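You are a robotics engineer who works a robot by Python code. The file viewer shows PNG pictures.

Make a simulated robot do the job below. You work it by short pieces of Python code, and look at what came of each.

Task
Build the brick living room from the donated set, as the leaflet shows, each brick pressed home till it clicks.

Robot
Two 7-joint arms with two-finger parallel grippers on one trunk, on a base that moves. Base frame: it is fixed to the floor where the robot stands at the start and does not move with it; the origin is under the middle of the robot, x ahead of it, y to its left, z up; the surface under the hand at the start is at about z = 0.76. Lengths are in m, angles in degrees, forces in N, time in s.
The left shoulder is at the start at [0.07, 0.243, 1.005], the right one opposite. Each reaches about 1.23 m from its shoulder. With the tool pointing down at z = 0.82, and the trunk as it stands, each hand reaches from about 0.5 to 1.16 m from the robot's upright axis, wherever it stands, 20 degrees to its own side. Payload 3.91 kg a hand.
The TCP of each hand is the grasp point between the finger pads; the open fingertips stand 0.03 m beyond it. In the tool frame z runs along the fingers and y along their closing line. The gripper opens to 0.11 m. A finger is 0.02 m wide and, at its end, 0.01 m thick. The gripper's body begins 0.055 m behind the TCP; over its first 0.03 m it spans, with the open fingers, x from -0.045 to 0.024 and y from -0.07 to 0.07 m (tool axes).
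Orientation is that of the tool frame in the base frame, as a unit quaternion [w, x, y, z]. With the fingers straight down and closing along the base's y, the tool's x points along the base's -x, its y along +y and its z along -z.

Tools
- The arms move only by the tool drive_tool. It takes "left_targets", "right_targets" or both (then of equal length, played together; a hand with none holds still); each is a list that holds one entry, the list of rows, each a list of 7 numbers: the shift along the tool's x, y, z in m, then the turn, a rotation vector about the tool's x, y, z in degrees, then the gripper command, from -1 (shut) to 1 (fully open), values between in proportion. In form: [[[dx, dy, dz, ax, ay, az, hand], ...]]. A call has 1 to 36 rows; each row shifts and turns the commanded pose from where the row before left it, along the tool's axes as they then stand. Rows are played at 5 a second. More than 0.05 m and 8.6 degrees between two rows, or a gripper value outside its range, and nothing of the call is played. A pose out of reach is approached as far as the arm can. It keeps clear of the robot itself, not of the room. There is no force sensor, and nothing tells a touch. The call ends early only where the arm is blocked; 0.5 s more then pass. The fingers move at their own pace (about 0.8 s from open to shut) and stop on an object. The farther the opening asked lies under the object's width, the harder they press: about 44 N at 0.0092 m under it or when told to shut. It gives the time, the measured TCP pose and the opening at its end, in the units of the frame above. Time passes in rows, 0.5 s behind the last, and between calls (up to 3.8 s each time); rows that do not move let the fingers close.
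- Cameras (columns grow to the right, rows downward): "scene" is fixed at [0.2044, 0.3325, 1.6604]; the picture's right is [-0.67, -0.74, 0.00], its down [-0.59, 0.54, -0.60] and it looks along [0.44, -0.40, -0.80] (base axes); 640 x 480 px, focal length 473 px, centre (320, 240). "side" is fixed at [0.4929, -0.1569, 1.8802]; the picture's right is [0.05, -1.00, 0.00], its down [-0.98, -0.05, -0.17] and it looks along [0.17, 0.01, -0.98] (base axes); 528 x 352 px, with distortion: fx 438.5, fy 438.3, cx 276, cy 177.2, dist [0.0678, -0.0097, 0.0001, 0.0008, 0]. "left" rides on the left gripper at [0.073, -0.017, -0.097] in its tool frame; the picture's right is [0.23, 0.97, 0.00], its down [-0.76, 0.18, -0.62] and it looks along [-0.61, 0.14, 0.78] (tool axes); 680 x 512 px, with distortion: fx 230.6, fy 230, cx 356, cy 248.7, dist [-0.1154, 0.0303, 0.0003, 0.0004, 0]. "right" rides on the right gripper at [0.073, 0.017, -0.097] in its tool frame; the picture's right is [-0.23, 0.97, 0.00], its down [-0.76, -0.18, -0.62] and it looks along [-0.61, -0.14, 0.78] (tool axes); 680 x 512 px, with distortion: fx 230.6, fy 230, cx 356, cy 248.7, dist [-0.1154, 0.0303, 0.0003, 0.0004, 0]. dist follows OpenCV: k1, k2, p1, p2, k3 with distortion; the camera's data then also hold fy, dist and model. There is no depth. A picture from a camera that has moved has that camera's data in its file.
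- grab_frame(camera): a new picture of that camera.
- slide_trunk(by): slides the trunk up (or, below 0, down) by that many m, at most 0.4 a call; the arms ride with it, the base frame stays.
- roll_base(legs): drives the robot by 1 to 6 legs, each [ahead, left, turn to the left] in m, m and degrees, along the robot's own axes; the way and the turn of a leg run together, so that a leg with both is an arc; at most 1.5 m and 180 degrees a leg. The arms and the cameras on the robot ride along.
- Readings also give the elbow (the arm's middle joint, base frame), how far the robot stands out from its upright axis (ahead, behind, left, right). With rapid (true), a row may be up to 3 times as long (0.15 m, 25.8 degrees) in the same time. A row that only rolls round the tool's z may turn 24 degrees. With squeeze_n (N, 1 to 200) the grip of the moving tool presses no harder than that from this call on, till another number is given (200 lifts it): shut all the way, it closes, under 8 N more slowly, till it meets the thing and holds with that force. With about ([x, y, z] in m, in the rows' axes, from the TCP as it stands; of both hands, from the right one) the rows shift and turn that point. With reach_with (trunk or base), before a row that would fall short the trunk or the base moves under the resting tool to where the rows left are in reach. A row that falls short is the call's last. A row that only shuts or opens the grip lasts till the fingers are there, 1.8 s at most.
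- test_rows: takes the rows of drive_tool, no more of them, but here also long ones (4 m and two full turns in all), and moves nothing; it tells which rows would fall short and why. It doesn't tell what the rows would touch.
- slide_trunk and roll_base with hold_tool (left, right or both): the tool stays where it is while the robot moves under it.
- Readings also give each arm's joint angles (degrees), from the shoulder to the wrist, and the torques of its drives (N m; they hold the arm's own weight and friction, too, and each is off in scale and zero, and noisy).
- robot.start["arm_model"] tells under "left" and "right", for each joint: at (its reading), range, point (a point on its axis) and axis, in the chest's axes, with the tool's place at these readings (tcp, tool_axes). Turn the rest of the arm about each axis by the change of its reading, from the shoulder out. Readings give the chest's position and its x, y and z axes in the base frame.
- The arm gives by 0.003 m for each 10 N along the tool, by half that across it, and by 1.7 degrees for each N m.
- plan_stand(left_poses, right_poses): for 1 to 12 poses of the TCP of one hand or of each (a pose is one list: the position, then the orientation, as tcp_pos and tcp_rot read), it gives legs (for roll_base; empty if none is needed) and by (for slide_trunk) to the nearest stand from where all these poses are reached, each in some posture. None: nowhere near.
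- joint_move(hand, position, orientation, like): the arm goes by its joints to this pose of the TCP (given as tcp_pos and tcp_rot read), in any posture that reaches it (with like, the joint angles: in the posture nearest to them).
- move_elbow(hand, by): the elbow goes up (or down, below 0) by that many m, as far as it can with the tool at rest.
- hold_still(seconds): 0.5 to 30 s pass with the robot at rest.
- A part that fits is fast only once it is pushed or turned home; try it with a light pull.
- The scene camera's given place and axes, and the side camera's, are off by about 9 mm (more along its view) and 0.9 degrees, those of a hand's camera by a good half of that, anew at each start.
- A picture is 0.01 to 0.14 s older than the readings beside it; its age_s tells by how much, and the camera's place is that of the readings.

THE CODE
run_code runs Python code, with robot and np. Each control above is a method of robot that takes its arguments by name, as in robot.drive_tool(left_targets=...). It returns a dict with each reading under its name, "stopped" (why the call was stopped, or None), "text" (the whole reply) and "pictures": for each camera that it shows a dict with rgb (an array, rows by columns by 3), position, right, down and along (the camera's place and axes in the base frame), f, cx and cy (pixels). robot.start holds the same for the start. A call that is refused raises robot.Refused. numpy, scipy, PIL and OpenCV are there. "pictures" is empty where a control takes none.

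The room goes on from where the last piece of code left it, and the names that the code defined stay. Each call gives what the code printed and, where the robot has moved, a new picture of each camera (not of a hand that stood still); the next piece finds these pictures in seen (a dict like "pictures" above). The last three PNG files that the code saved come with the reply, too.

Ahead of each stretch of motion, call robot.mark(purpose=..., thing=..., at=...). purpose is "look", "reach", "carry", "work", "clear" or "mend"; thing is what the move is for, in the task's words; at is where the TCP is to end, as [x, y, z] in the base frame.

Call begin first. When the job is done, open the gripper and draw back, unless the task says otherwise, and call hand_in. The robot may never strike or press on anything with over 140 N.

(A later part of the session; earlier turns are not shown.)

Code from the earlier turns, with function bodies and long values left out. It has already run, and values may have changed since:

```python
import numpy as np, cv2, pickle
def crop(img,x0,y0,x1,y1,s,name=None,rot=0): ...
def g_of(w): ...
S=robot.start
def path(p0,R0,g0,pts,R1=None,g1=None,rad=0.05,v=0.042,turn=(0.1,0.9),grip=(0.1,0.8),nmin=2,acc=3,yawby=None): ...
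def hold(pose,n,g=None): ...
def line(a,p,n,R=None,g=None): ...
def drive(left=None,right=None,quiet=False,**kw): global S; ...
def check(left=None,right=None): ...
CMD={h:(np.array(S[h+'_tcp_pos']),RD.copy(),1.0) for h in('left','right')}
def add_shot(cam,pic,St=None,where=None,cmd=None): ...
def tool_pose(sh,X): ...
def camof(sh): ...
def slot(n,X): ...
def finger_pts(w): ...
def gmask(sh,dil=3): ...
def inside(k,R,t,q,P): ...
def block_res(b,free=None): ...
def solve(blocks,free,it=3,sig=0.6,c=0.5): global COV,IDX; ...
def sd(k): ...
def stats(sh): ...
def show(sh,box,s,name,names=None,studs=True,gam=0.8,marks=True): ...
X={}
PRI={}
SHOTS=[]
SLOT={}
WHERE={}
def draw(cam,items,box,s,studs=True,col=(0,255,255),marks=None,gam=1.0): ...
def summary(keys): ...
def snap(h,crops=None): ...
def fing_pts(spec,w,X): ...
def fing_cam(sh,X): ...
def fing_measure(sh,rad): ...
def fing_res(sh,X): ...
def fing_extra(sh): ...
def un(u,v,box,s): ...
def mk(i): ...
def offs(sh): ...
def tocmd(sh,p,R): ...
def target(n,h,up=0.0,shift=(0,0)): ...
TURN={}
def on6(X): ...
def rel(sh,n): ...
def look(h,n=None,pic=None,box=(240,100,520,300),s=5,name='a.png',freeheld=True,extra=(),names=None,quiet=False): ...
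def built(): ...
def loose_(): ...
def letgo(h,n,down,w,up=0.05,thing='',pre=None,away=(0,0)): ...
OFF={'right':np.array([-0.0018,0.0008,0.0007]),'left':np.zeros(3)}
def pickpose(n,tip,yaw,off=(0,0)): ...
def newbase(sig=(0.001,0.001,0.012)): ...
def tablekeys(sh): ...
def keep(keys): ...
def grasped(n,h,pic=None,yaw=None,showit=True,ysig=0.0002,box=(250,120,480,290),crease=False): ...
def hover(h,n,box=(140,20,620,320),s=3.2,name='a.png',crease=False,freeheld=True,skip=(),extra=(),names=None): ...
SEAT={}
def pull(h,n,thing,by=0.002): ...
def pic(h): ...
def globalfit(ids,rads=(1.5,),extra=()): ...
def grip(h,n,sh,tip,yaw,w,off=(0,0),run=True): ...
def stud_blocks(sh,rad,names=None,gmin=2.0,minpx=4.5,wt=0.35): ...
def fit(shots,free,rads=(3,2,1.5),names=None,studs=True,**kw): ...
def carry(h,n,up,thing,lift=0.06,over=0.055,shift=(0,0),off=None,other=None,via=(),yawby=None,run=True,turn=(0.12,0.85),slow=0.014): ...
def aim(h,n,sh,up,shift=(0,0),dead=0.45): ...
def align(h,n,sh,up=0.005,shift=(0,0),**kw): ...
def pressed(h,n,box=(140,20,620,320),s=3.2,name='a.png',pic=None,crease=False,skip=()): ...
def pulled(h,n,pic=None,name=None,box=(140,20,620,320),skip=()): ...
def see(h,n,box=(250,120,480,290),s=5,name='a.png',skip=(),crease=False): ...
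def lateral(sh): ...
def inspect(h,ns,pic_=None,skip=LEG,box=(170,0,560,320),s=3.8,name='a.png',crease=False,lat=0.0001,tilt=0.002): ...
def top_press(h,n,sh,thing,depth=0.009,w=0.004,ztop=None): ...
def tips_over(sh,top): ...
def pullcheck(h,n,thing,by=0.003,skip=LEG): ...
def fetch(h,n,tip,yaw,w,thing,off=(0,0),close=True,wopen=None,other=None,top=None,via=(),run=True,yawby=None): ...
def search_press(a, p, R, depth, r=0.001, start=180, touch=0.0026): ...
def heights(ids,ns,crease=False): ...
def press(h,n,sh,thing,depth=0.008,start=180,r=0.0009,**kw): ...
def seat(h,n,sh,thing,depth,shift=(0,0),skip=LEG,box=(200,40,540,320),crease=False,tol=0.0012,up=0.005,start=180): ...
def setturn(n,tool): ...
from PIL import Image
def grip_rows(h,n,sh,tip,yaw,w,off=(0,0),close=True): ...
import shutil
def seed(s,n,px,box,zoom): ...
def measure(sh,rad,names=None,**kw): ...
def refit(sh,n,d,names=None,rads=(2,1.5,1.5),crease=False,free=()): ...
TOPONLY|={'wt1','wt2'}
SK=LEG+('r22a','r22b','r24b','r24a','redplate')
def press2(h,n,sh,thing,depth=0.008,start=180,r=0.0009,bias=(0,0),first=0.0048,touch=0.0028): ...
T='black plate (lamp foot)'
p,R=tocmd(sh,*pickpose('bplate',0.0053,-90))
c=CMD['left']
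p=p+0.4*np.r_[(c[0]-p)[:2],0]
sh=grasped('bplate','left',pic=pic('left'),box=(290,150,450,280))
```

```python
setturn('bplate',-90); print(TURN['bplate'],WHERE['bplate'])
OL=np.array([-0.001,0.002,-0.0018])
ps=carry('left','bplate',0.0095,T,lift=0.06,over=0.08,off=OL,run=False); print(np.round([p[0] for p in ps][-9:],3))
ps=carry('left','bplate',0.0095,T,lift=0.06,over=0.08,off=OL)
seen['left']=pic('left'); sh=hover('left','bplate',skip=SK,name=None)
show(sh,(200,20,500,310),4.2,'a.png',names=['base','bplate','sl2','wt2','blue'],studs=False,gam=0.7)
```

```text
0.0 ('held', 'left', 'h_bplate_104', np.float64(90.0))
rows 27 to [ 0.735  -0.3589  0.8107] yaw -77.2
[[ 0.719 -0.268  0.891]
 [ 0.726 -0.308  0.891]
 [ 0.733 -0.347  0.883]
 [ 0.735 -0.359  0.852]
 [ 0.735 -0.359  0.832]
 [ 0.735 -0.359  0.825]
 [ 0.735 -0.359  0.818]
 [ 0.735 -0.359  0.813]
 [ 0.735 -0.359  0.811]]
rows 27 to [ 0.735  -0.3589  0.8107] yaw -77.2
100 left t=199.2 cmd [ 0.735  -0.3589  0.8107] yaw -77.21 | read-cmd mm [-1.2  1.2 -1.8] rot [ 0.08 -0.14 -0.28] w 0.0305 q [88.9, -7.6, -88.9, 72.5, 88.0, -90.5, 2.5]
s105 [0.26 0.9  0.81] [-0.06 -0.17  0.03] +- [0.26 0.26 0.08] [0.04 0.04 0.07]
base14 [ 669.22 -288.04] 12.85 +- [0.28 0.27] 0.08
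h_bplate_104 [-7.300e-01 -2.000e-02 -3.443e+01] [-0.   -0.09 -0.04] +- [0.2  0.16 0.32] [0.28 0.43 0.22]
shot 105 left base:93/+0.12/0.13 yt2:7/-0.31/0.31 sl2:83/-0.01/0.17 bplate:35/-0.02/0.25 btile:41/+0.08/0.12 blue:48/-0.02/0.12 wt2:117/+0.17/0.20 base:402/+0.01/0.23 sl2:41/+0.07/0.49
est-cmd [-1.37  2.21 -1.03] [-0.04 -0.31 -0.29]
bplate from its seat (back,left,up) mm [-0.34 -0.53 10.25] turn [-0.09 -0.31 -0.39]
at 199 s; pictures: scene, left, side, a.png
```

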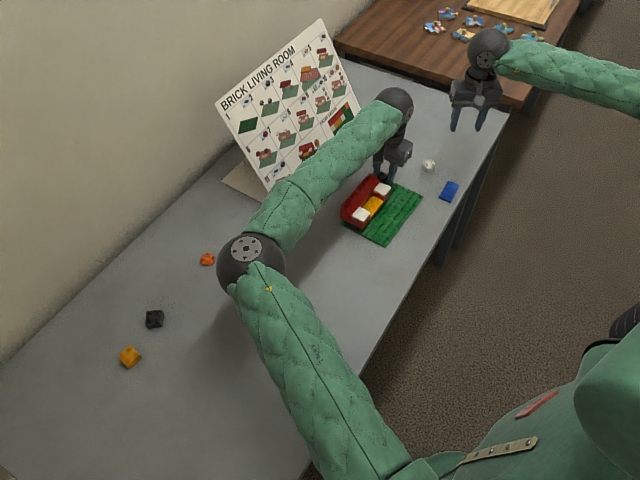

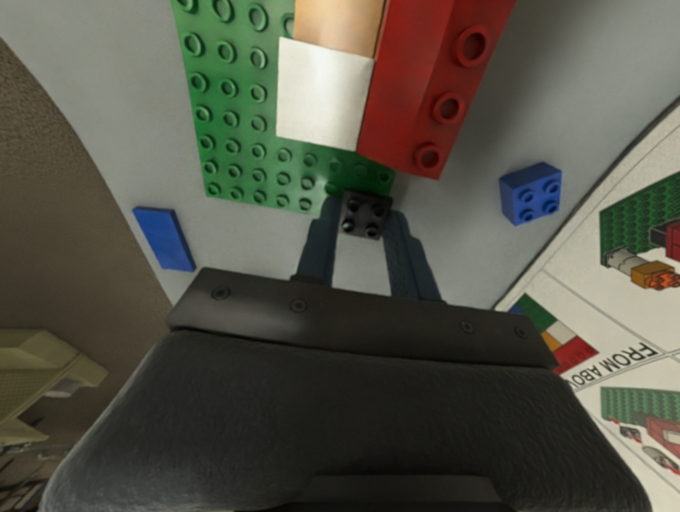

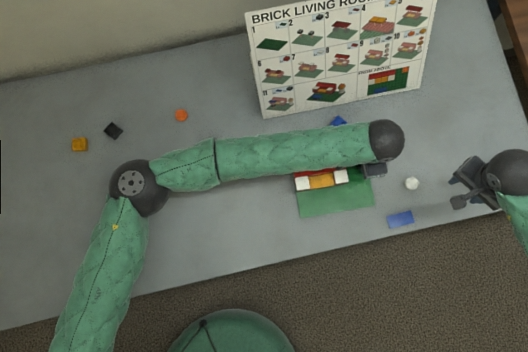

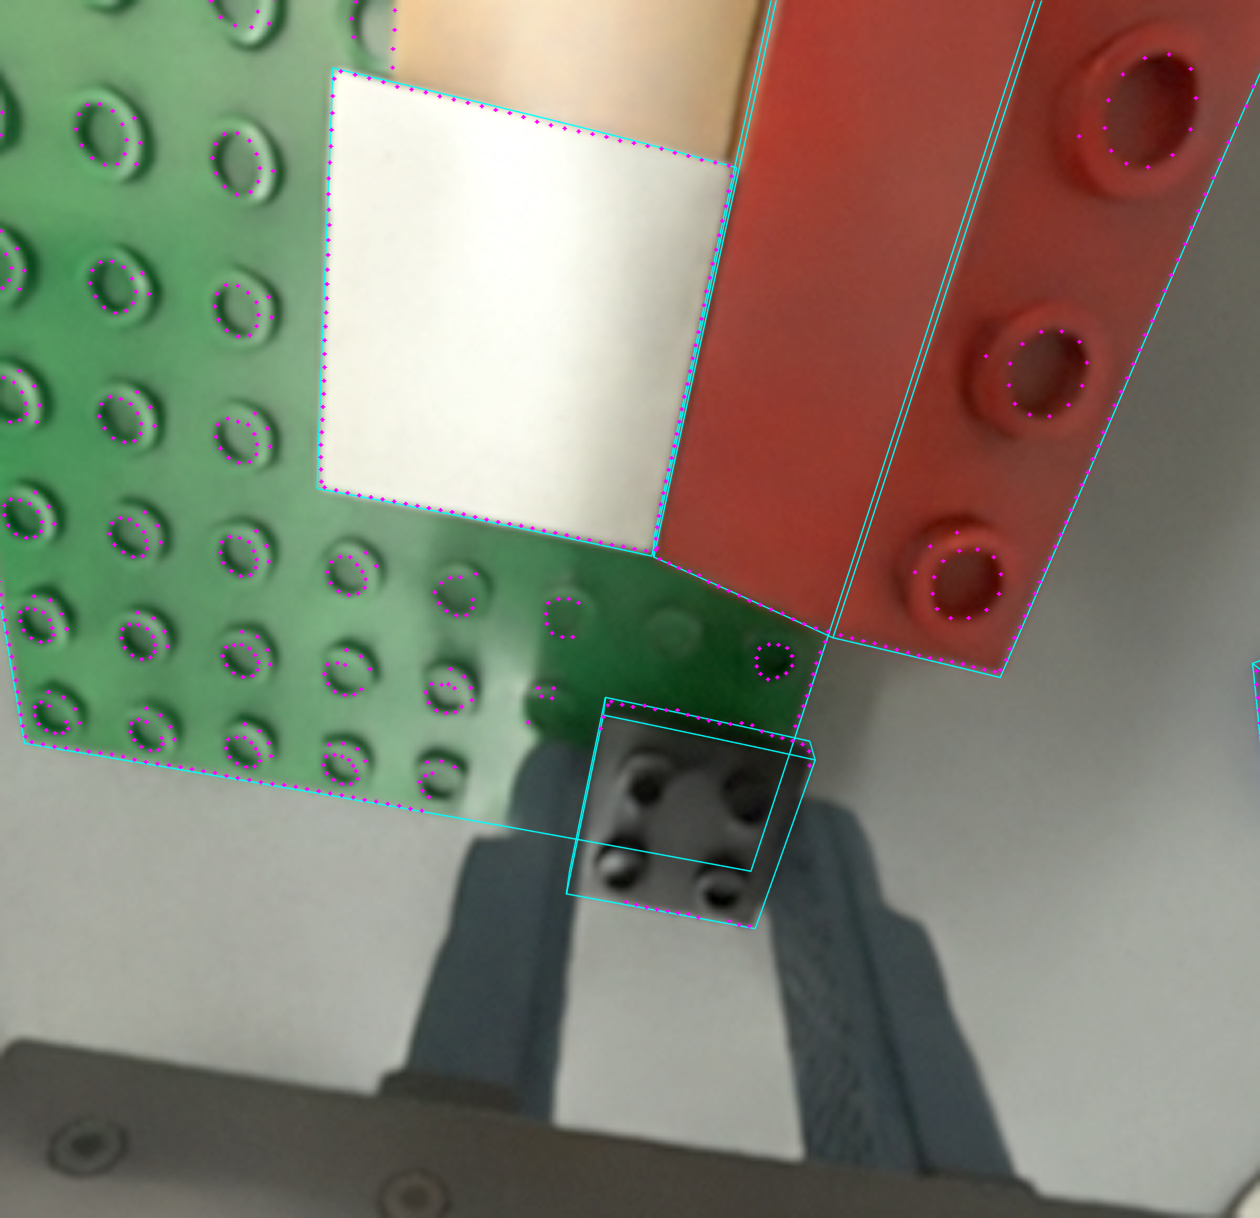

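```python
sh=align('left','bplate',sh,up=0.0053,skip=SK,name=None)
e=sh['rel'][0]
if np.linalg.norm(e[:2])<0.0013:
    press2('left','bplate',sh,T,depth=0.008,start=0,r=0.0008,first=0.0047)
    sh=pressed('left','bplate',pic=pic('left'),skip=SK,name=None)
show(sh,(290,140,450,280),7,'a.png',names=['base','bplate'],studs=False,gam=0.6)
```

```text
101 left t=200.1 cmd [ 0.7352 -0.3583  0.8057] yaw -77.21 | read-cmd mm [-2.8  1.2 -1.5] rot [ 0.08 -0.14 -0.28] w 0.0305 q [88.5, -7.6, -89.1, 72.6, 87.7, -90.3, 2.6]
s106 [0.13 0.33 0.18] [-0.11 -0.13  0.01] +- [0.24 0.23 0.07] [0.04 0.03 0.07]
base14 [ 669.14 -288.01] 12.84 +- [0.24 0.24] 0.08
h_bplate_104 [-8.100e-01 -3.000e-02 -3.436e+01] [-0.   -0.16 -0.03] +- [0.22 0.16 0.33] [0.28 0.44 0.22]
shot 106 left base:92/+0.09/0.12 yt2:7/-0.14/0.14 sl2:85/-0.03/0.22 bplate:30/-0.12/0.30 btile:39/+0.07/0.10 blue:49/-0.01/0.15 wt2:122/+0.08/0.17 base:408/+0.04/0.24 sl2:42/+0.07/0.49
est-cmd [-1.73  2.04 -1.61] [-0.06 -0.32 -0.3 ]
bplate from its seat (back,left,up) mm [-0.31 -0.07  4.78] turn [-0.2  -0.32 -0.4 ]
102 left t=202.7 cmd [ 0.7355 -0.3582  0.793 ] yaw -77.21 | read-cmd mm [-2.4  1.4  7.6] rot [-0.28  0.14 -0.12] w 0.0306 q [88.0, -7.6, -88.9, 72.2, 87.5, -90.2, 2.4]
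[42.68, 0.94, 5.5, -1.62, 0.05, 0.05, 0.0]
h_bplate_104 [ -0.74  -0.05 -34.4 ] [-0.04 -0.1   0.02] +- [0.18 0.16 0.32] [0.28 0.42 0.21]
shot 107 left base:82/+0.14/0.17 yt2:7/-0.55/0.55 sl2:89/-0.08/0.22 bplate:34/-0.00/0.16 wt2:127/+0.13/0.18 base:403/+0.03/0.24 sl2:40/+0.07/0.52
est-cmd [-1.77  2.52  7.63] [-0.31 -0.    0.01]
bplate from its seat (back,left,up) mm [-0.17  0.3   1.21] turn [-0.3   0.08 -0.03]
at 203 s; pictures: scene, left, side, a.png
```

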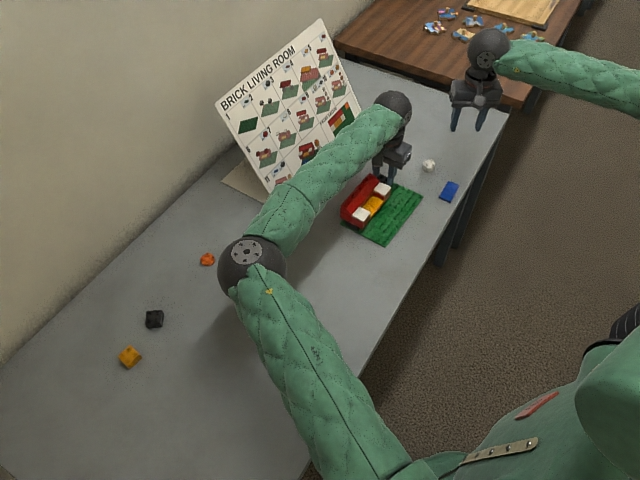

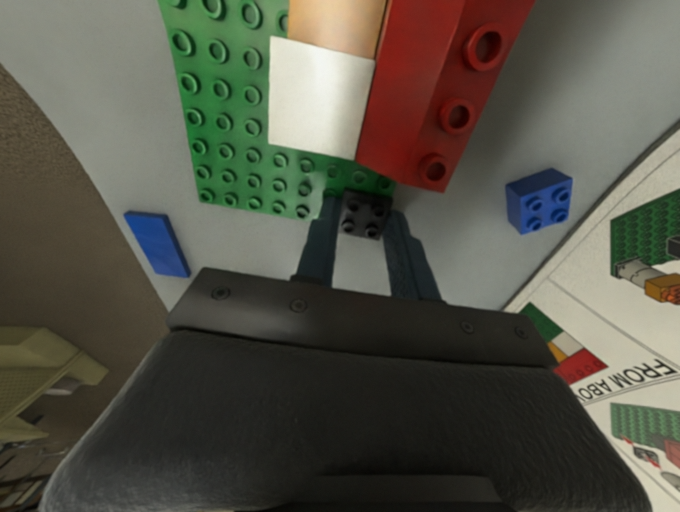

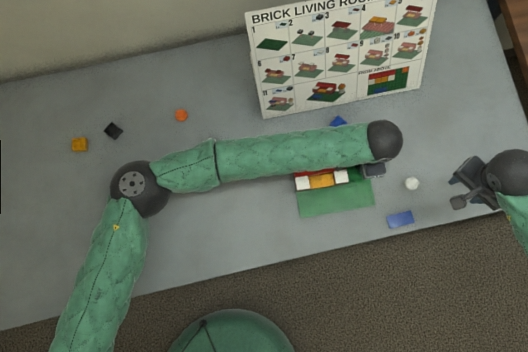

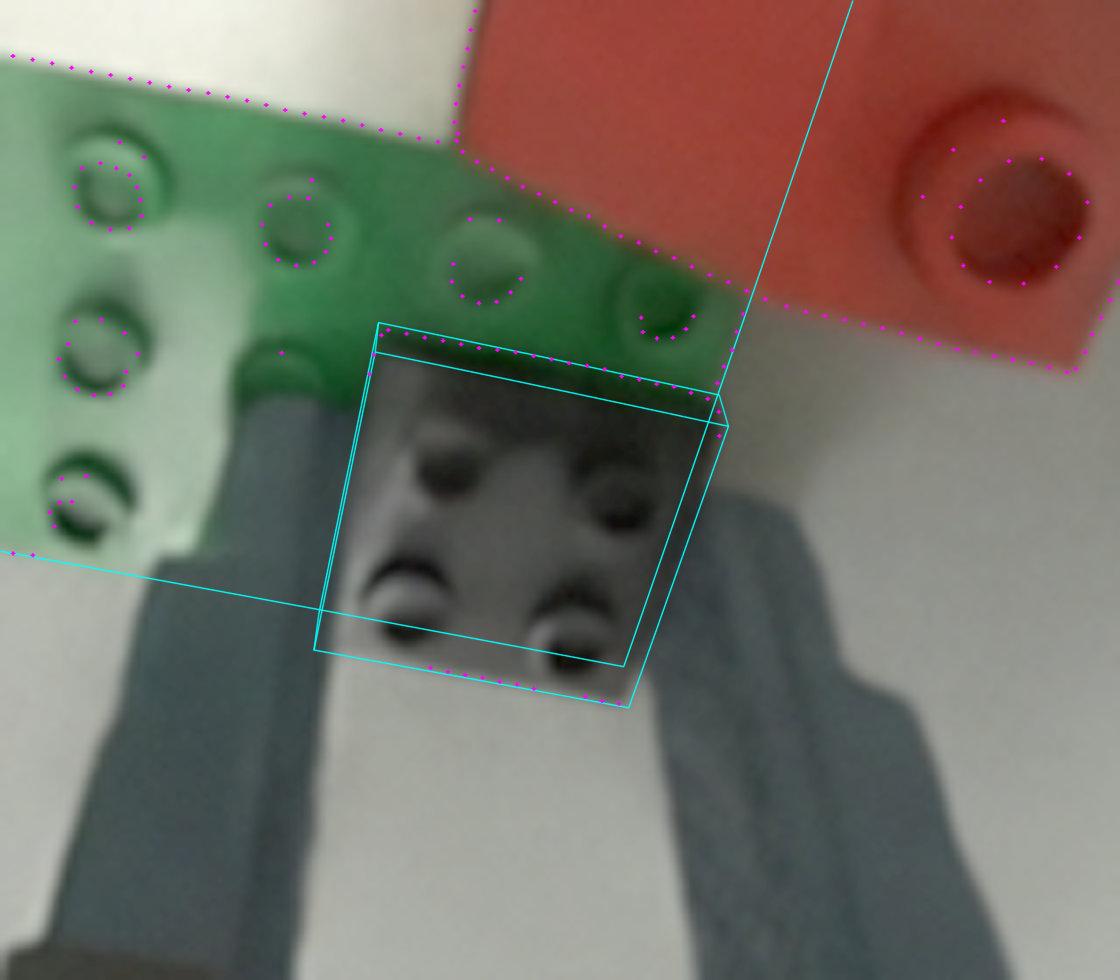

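```python
c=CMD['left']; p0=SEAT['bplate']; R=c[1]
robot.mark(purpose='work',thing=T+': press home',at=[float(v) for v in target('bplate','left',0.007)[0]])
ps=[(p0+[0,0,0.0012],R,c[2])]; ps+=hold(ps[-1],1,g_of(0.040)); ps+=line(ps[-1],p0+[0,0,0.0118],2)
ps+=hold(ps[-1],1,g_of(0.006)); ps+=line(ps[-1],p0+[0,0,0.0072-0.009],4)
print(check(left=ps)); drive(left=ps); print(S['left_joint torques']); WHERE['bplate']=('built',)
sh=add_shot('left',pic('left')); sh['dil']=2; sh['skip']=set(SK)|{'bplate','wr1','wr2'}; sk='s%d'%sh['id']; PRI[sk]=(np.zeros(6),np.r_[[0.002]*3,[0.003]*3])
fit([sh],[sk],rads=(5,3,2,1.5),names=built()); stats(sh)
print('model tips over the base top %.2f'%((tool_pose(sh,X)[1][2]-0.03-X['zt'][0]-0.0064)*1e3), np.round(offs(sh)[0]*1e3,2))
show(sh,(290,140,450,280),7,'a.png',names=['base','bplate'],studs=False,gam=0.6)
```

```text
True
103 left t=205.9 cmd [ 0.7355 -0.3582  0.7992] yaw -77.21 | read-cmd mm [-1.5  1.5  6.5] rot [ 0.31 -0.04 -0.12] w 0.0058 q [89.3, -7.8, -89.6, 72.0, 88.7, -90.2, 2.5]
[41.52, 1.21, 5.42, -4.28, -0.47, 1.12, 0.04]
shot 108 left base:99/+0.09/0.16 yt2:7/-0.10/0.23 sl2:84/-0.05/0.21 wt2:118/+0.15/0.16 base:430/-0.01/0.26 sl2:42/-0.18/0.54
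model tips over the base top 12.11 [0.11 3.24 7.94]
at 206 s; pictures: scene, left, side, a.png
```

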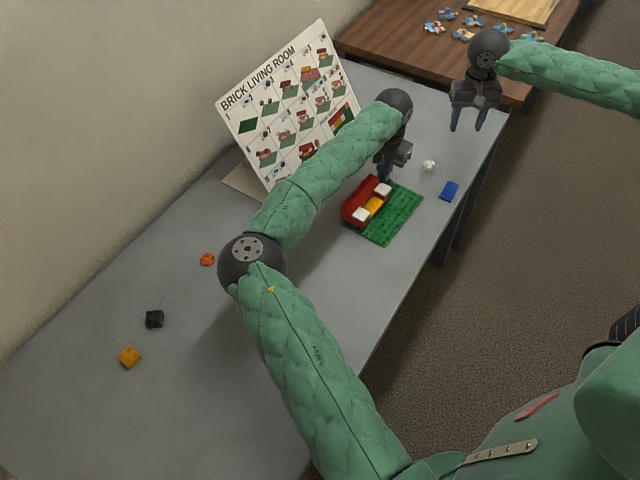

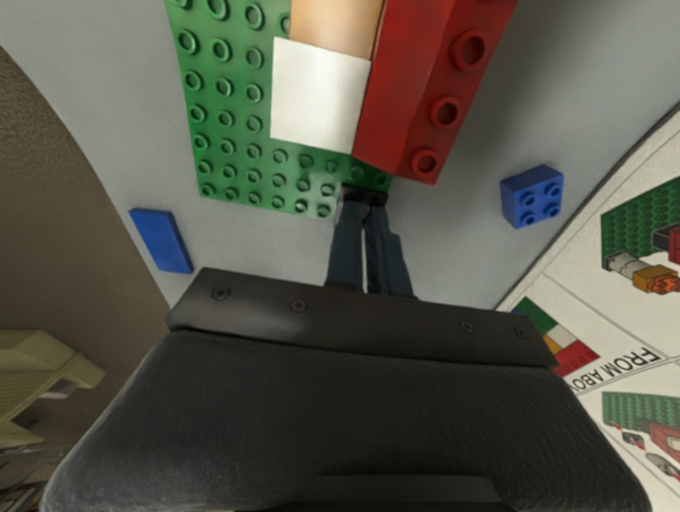

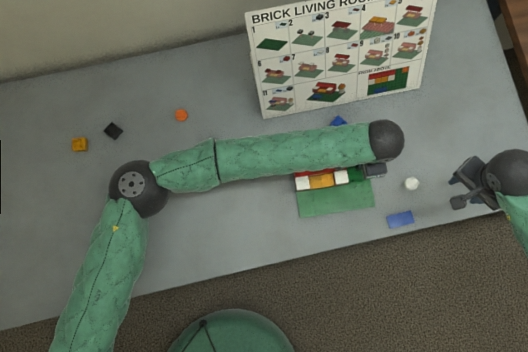

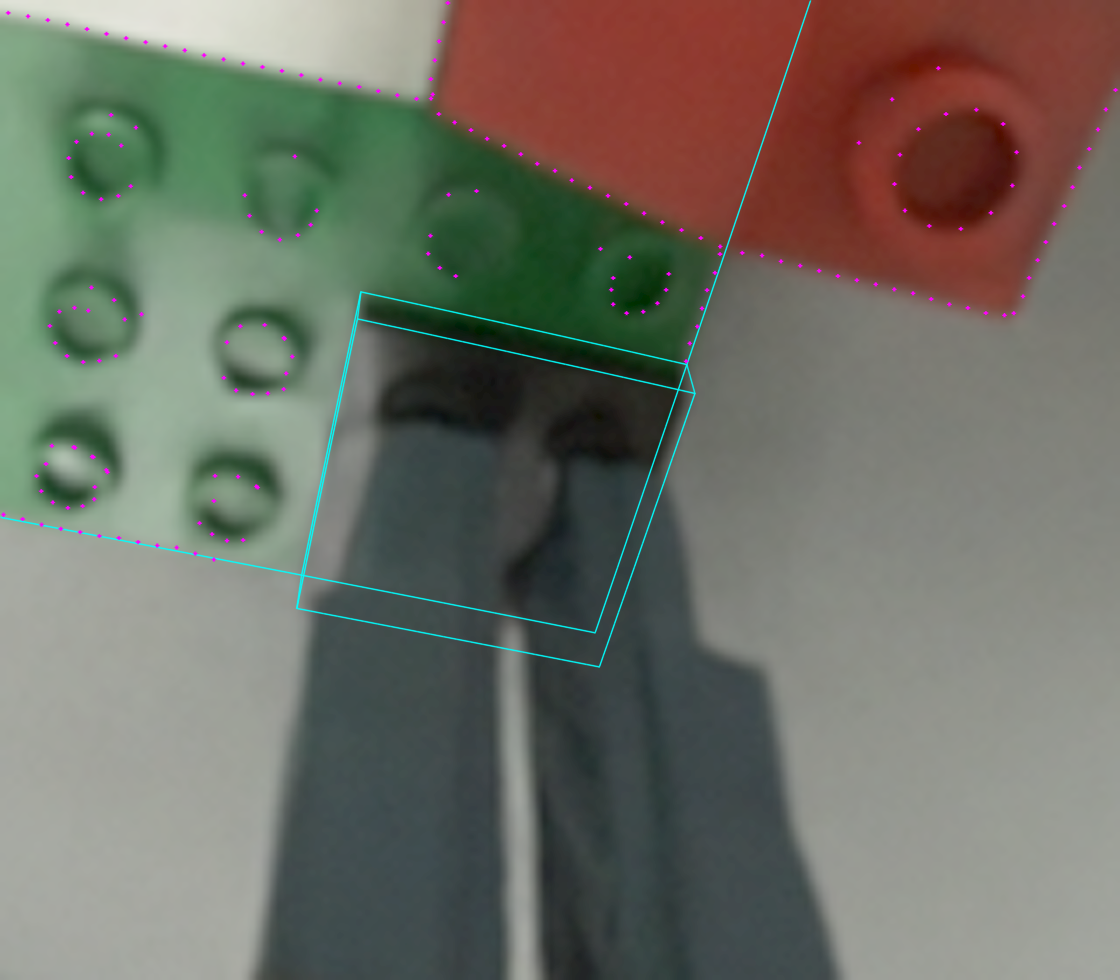

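```python
tiles=[]
for i in (80,78,92,94,95,52):
    s=SHOTS[i]; cm=camof(s); uv=cm.proj(np.array([[X['wr1'][0],X['wr1'][1],X['zt'][0]+0.015]]))[0]
    x0,y0=int(uv[0])-30,int(uv[1])-30; H,W=cm.rgb.shape[:2]; x0=min(max(x0,0),W-60); y0=min(max(y0,0),H-60)
    print(i,s['cam'],np.round(uv),x0,y0); tiles.append(crop(cm.rgb,x0,y0,x0+60,y0+60,8))
Image.fromarray(np.vstack([np.hstack(tiles[:3]),np.hstack(tiles[3:])])).save('a.png')
```

```text
80 right [632. 244.] 601 214
78 right [674. 265.] 620 235
92 left [541. 314.] 511 284
94 left [528. 294.] 498 263
95 left [426. 304.] 395 274
52 left [306. -61.] 275 0
at 206 s; pictures: a.png
```

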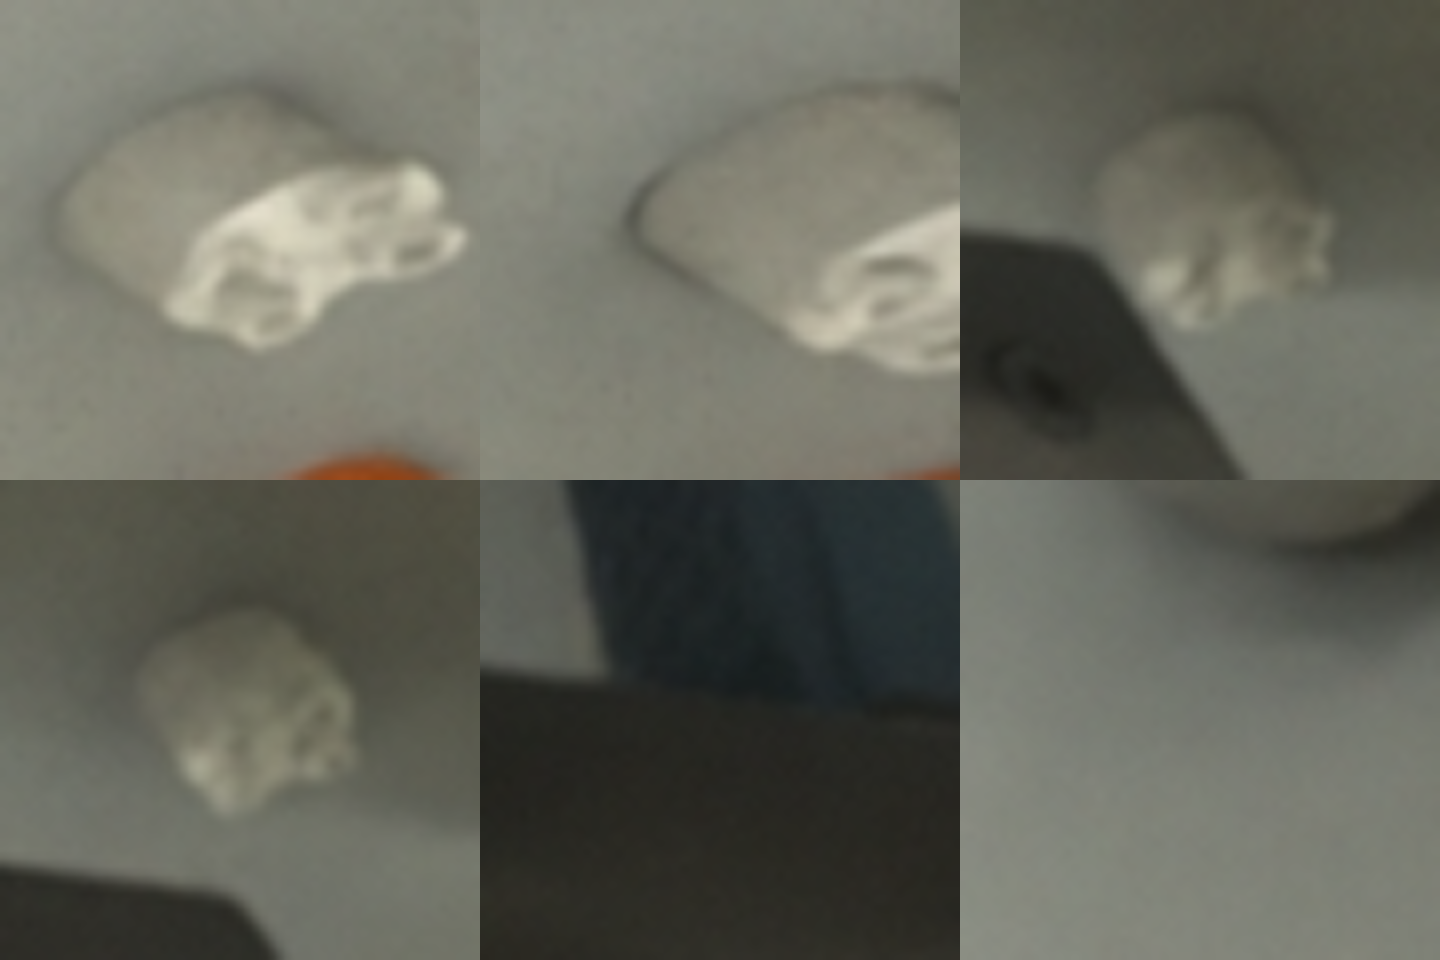

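```python
s=SHOTS[80]
seed(s,'wr1',[(375,200),(420,250),(272,318)],(601,214),8)
show(s,(601,214,661,274),14,'a.png',names=['wr1'],marks=False)
seen['right']=pic('right'); sr=add_shot('right',seen['right']); sr['dil']=2; sr['skip']={'wr1'}
show(sr,(415,60,495,135),12,'b.png',names=['wr2'],marks=False)
```

```text
wr1 [761.65  29.2 ] 56.328637866298365 rms 0.45434780164232913
at 206 s; pictures: a.png, b.png
```

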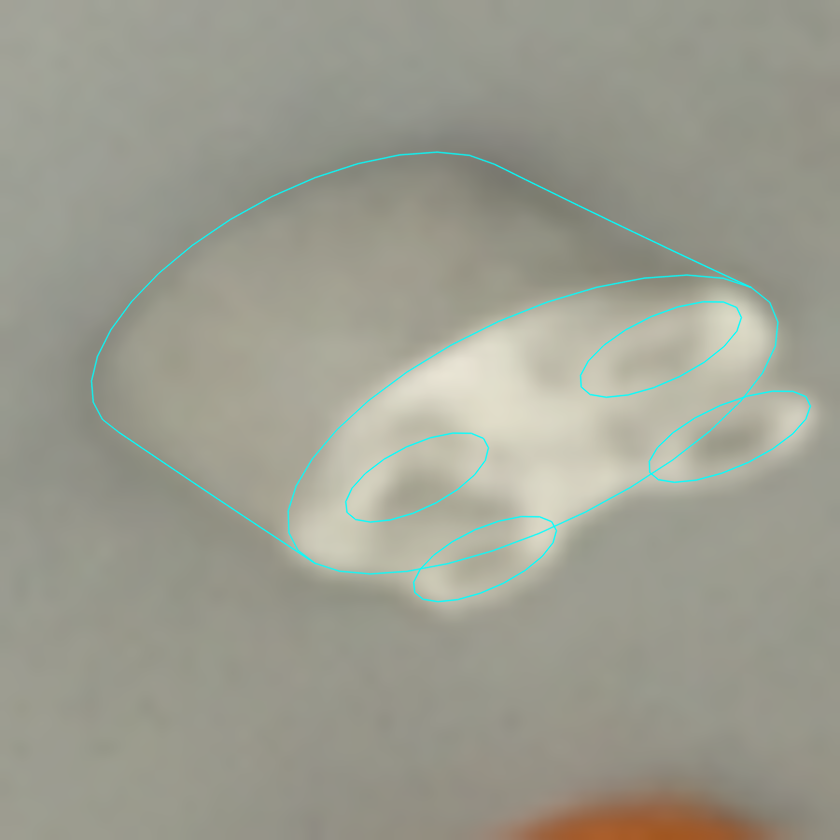

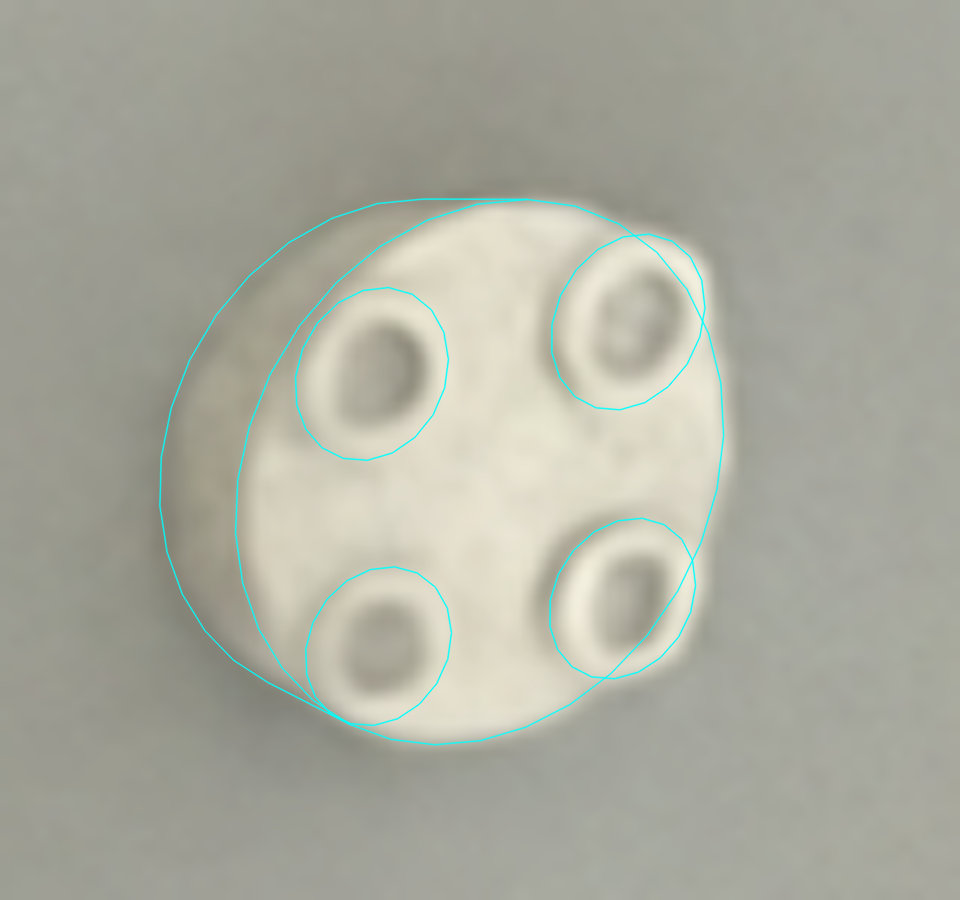

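```python
TOPONLY|={'wr1','wr2'}
sr['skip']={'wr1'}; sk='s%d'%sr['id']
fit([sr],[sk,'wr2'],rads=(2,1.5,1.5),names=['wr2','btile']); summary([sk,'wr2']); stats(sr)
SLOT['wr1'],SLOT['wr2']=SLOT['wr2'],SLOT['wr1']; print(SLOT['wr1'],SLOT['wr2'])
c=CMD['left']
ps=path(*c,[c[0]+[0,0,0.04],[c[0][0],c[0][1],0.882]],None,g_of(0.03),v=0.03,acc=2,grip=(0.4,1.0))
robot.mark(purpose='clear',thing=T,at=[float(v) for v in ps[-1][0]]); drive(left=ps); newbase()
si=inspect('left',['bplate'],pic('left'),skip=SK,box=(250,60,450,260),s=5)
T='white round bricks (lamp stem)'
OFF['right']=np.array([-0.0014,0.0013,0.0012]); OFF['left']=np.array([-0.001,0.0025,-0.0013])
pr=fetch('right','wr2',0.0052,-90,0.032,T,close=False,wopen=0.052,top=0.862,run=False)
pr=hold(CMD['right'],2)+pr
pl=fetch('left','wr1',0.030,-90,0.032,T,close=False,wopen=0.052,top=0.872,via=[[0.74,-0.18,0.886]],other={'right':pr})
```

```text
s109 [ 0.08  0.16 -0.33] [-0.   -0.01 -0.01] +- [0.34 0.45 0.63] [0.11 0.11 0.11]
wr2 [ 687.35 -481.87] 47.81 +- [0.3  0.43] 0.75
shot 109 right btile:24/-0.23/0.24 wr2:19/+0.04/0.14 wr2:54/+0.10/0.14
(11, 7, 1, 1, 0) (11, 7, 0, 1, 0)
104 left t=207.4 cmd [ 0.7355 -0.3582  0.882 ] yaw -77.21 | read-cmd mm [-1.9  1.8 -1.5] rot [ 0.24 -0.13 -0.12] w 0.0297 q [93.1, -7.8, -86.0, 72.0, 91.2, -94.1, 2.7]
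s110 [ 0.16 -0.14  1.02] [-0.09 -0.08 -0.  ] +- [0.33 0.32 0.17] [0.06 0.06 0.08]
base15 [ 668.79 -288.52] 11.94 +- [0.31 0.31] 0.1
d_bplate_110 [-0.03 -0.01 -0.75] [-0. -0.  0.] +- [0.09 0.1  0.63] [0.11 0.11 0.11]
shot 110 left base:87/+0.03/0.09 yt2:13/-0.11/0.11 sl2:53/-0.02/0.15 bplate:22/+0.04/0.20 btile:50/+0.07/0.12 blue:44/-0.00/0.12 wt2:68/-0.03/0.15 base:218/-0.63/0.84 sl2:48/+0.24/0.24
est-cmd [-2.06  1.1  -0.69]
rows 9 to [ 0.6888 -0.4832  0.7926] yaw -42.2
rows 16 to [0.7626 0.0267 0.8199] yaw -33.7
105 left t=210.6 cmd [0.7626 0.0267 0.8199] yaw -33.67 | read-cmd mm [-0.9  1.8 -2.8] rot [ 0.08 -0.14 -0.26] w 0.0518 q [88.9, 31.1, -87.8, 101.9, 88.8, -91.6, 36.8]
105 right t=210.6 cmd [ 0.6888 -0.4832  0.7926] yaw -42.19 | read-cmd mm [-1.8  0.4  0.7] rot [0.19 0.17 0.1 ] w 0.0521 q [89.5, 73.7, -91.1, 110.8, -90.9, 88.2, -100.7]
at 211 s; pictures: scene, right, left, side, a.png
```

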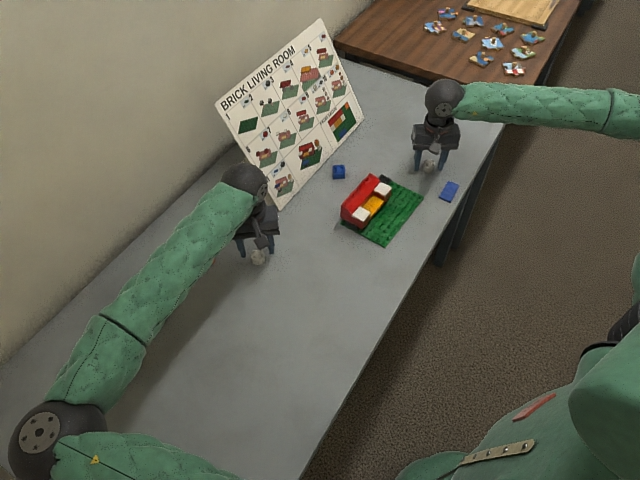

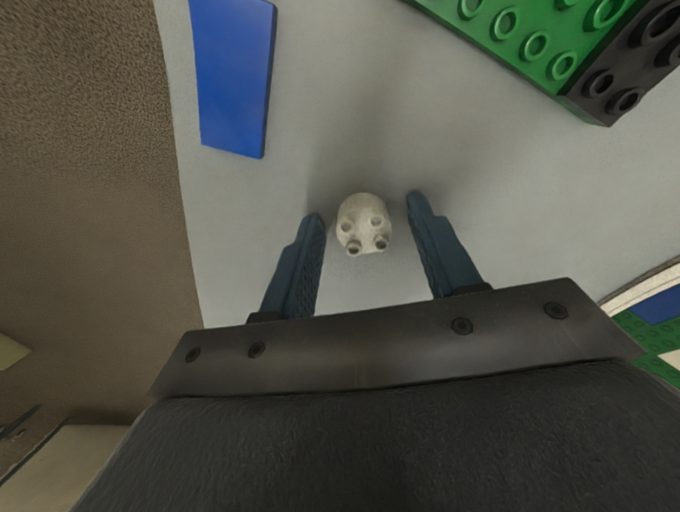

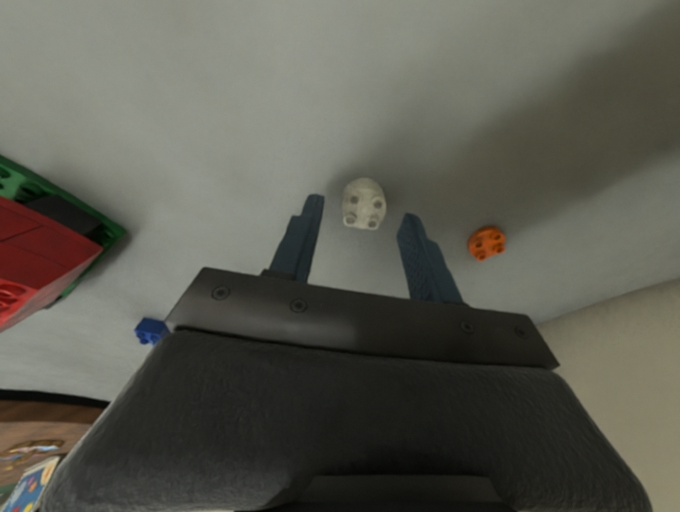

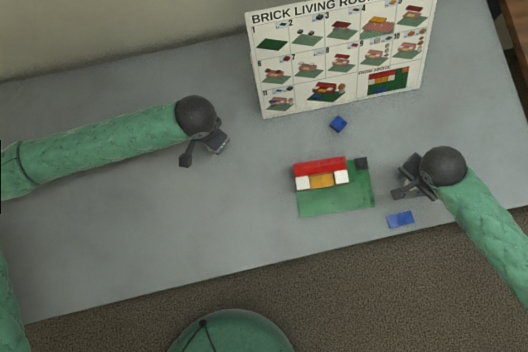

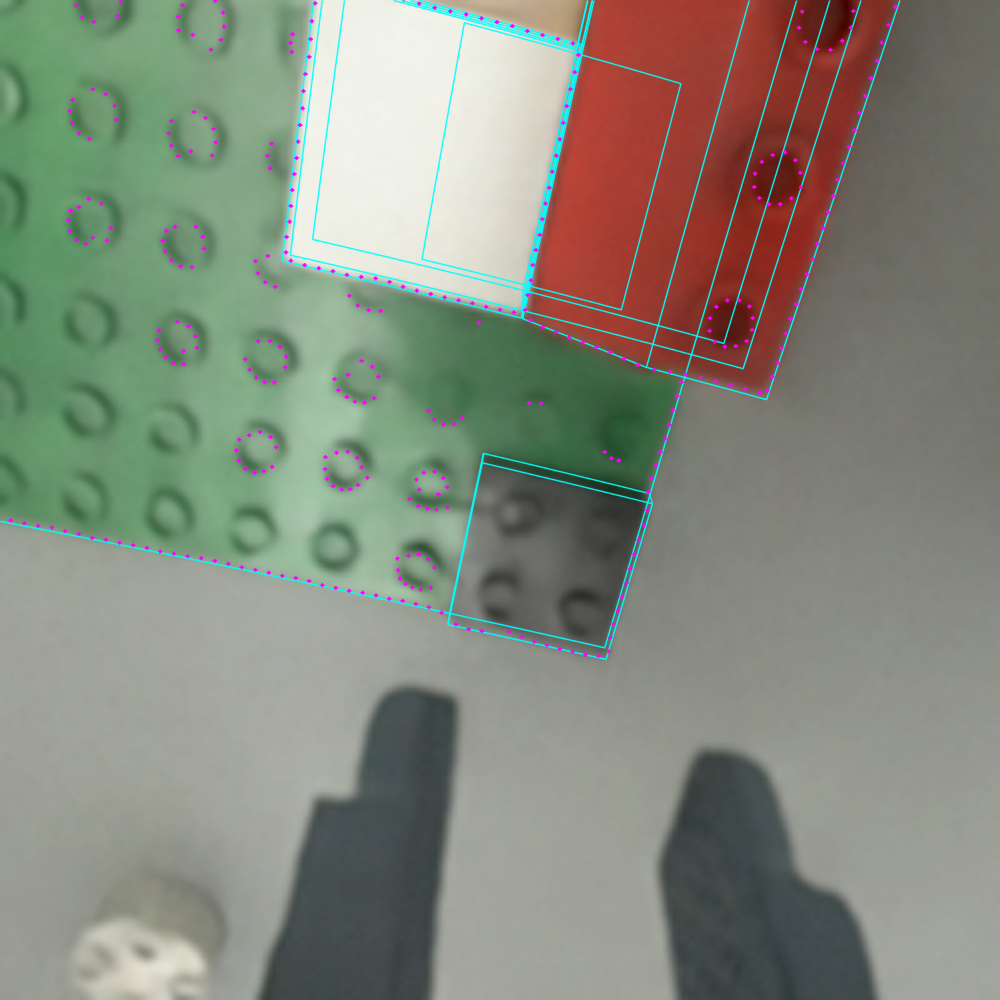

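```python
seen['right']=pic('right'); seen['left']=pic('left')
shr=see('right','wr2',box=(310,170,420,270),s=9,name='a.png',skip=SK)
PRI['wr1']=(X['wr1'].copy(),np.array([0.003,0.003,0.1]))
shl=see('left','wr1',box=(310,155,420,255),s=9,name='b.png',skip=SK)
show(shr,(520,20,680,140),7,'c.png',names=['base','bplate'],studs=False,gam=0.6,marks=False)
```

```text
s111 [-0.4   0.78 -0.5 ] [ 0.02  0.07 -0.07] +- [0.29 0.28 0.18] [0.09 0.08 0.08]
wr2 [ 687.43 -482.72] 47.93 +- [0.31 0.3 ] 0.69
shot 111 right base:66/-0.10/0.16 bplate:36/+0.21/0.24 btile:96/+0.01/0.09 wr2:17/-0.15/0.21 base:63/-0.15/0.33 wr2:58/+0.02/0.20
est-cmd [-1.84  1.54  1.34] part in hand [  1.3   -0.44 -35.33] rel yaw 90.19 tips over table 5.34
s112 [-0.35  0.28  0.51] [ 0.01 -0.    0.05] +- [0.4  0.37 0.31] [0.07 0.1  0.07]
wr1 [762.39  29.46] 57.34 +- [0.38 0.39] 1.13
shot 112 left base:40/+0.06/0.31 bplate:4/+0.00/0.21 orange:26/+0.12/0.15 blue:4/+0.13/0.13 wr1:10/-0.11/0.15 wr1:52/+0.15/0.19
est-cmd [-0.9   2.1  -2.22] part in hand [ 3.000e-02  7.500e-01 -5.908e+01] rel yaw 91.21 tips over table 29.08
at 211 s; pictures: a.png, b.png, c.png
```

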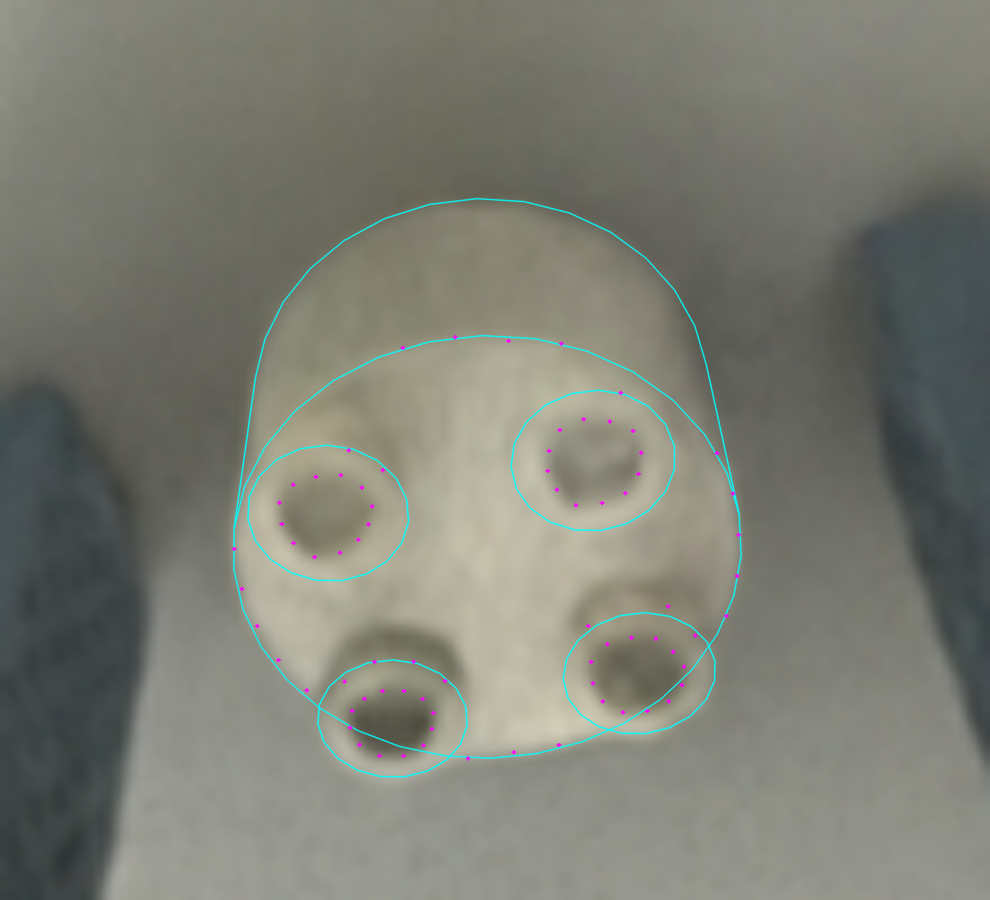

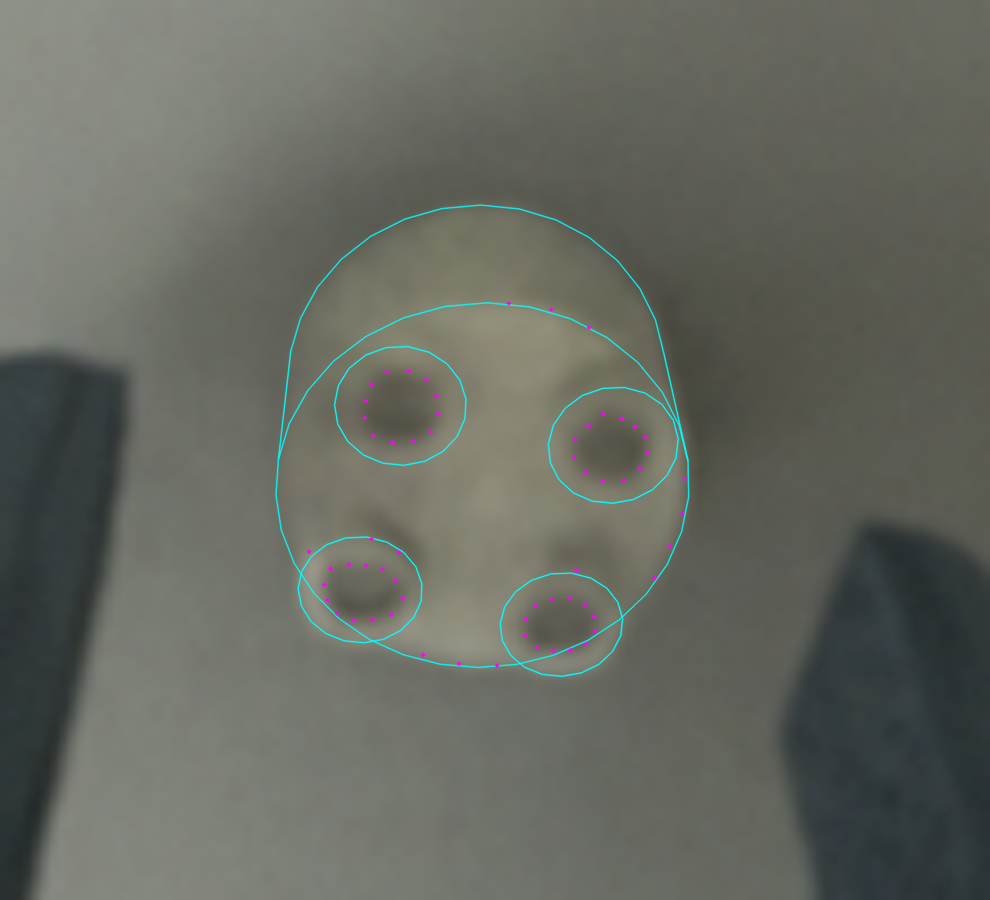

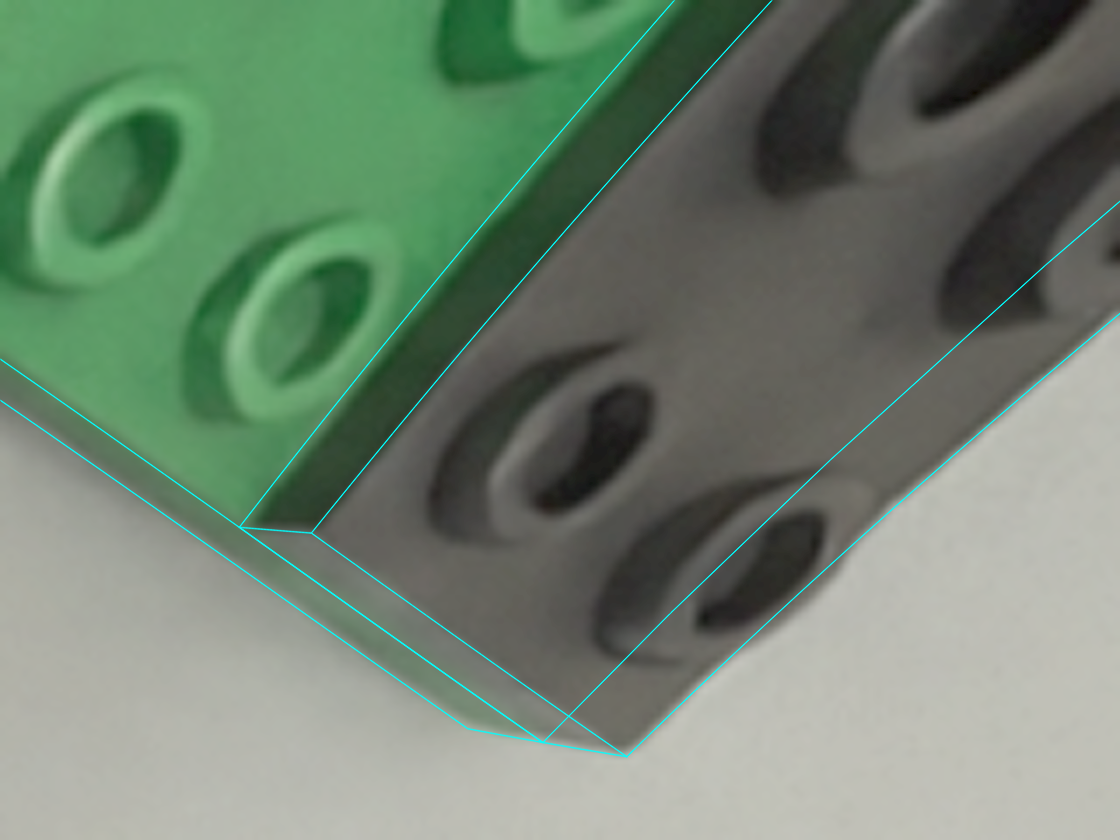

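```python
pl=grip_rows('left','wr1',shl,0.0048,-90,0.032)
pr=grip_rows('right','wr2',shr,0.0052,-90,0.032); 
p,R=tocmd(shr,*pickpose('wr2',0.0052,-90)); c=CMD['right']; p=(p+c[0])/2
pr=[(p,c[1],c[2])]*(len(pl)-1)+[(p,c[1],g_of(0.021))]
print(len(pl),check(left=pl,right=pr)); drive(left=pl,right=pr)
shr=grasped('wr2','right',pic=pic('right'),box=(310,170,420,270)); shutil.copy('g.png','b.png')
shl=grasped('wr1','left',pic=pic('left'),box=(310,170,420,270))
```

```text
5 True
106 left t=211.9 cmd [0.7633 0.0274 0.7956] yaw -32.46 | read-cmd mm [-0.6  2.5 -1.1] rot [-0.1   0.09 -0.17] w 0.0303 q [87.3, 31.1, -88.2, 101.5, 87.7, -90.5, 37.6]
106 right t=211.9 cmd [ 0.689  -0.4837  0.7925] yaw -42.19 | read-cmd mm [-2.   0.6  0.9] rot [-0.19 -0.17 -0.01] w 0.0305 q [89.5, 73.8, -91.2, 111.0, -91.3, 88.2, -100.6]
before closing: part in hand [  0.83  -0.13 -35.66] rel yaw 0.15
s113 [0.35 0.39 0.45] [-0.    0.02 -0.02] +- [0.3  0.29 0.19] [0.09 0.08 0.08]
h_wr2_113 [  1.05  -0.11 -35.65] [ 0.11  0.24 -0.13] +- [0.24 0.13 0.27] [0.21 0.24 0.66]
shot 113 right base:64/-0.09/0.24 bplate:33/+0.24/0.25 btile:96/+0.02/0.07 wr2:8/+0.31/0.39 base:56/-0.19/0.35 wr2:55/-0.05/0.22
est-cmd [-2.18  1.79  1.72] tips over table 5.65
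before closing: part in hand [ -0.11  -0.23 -35.13] rel yaw -0.02
s114 [-0.13  0.52 -0.45] [ 0.04 -0.06  0.02] +- [0.35 0.39 0.26] [0.07 0.09 0.07]
h_wr1_114 [ -0.19   0.06 -35.13] [ 0.16 -0.11  0.08] +- [0.28 0.15 0.31] [0.21 0.23 0.8 ]
shot 114 left base:30/+0.03/0.18 blackA:9/+0.41/0.41 redplate:22/-0.13/0.24 orange:25/+0.23/0.24 blue:11/-0.14/0.14 wr1:7/+0.09/0.09 wr1:43/+0.20/0.31
est-cmd [-0.55  2.3  -1.89] tips over table 5.14
at 212 s; pictures: scene, right, left, side, b.png, g.png
```

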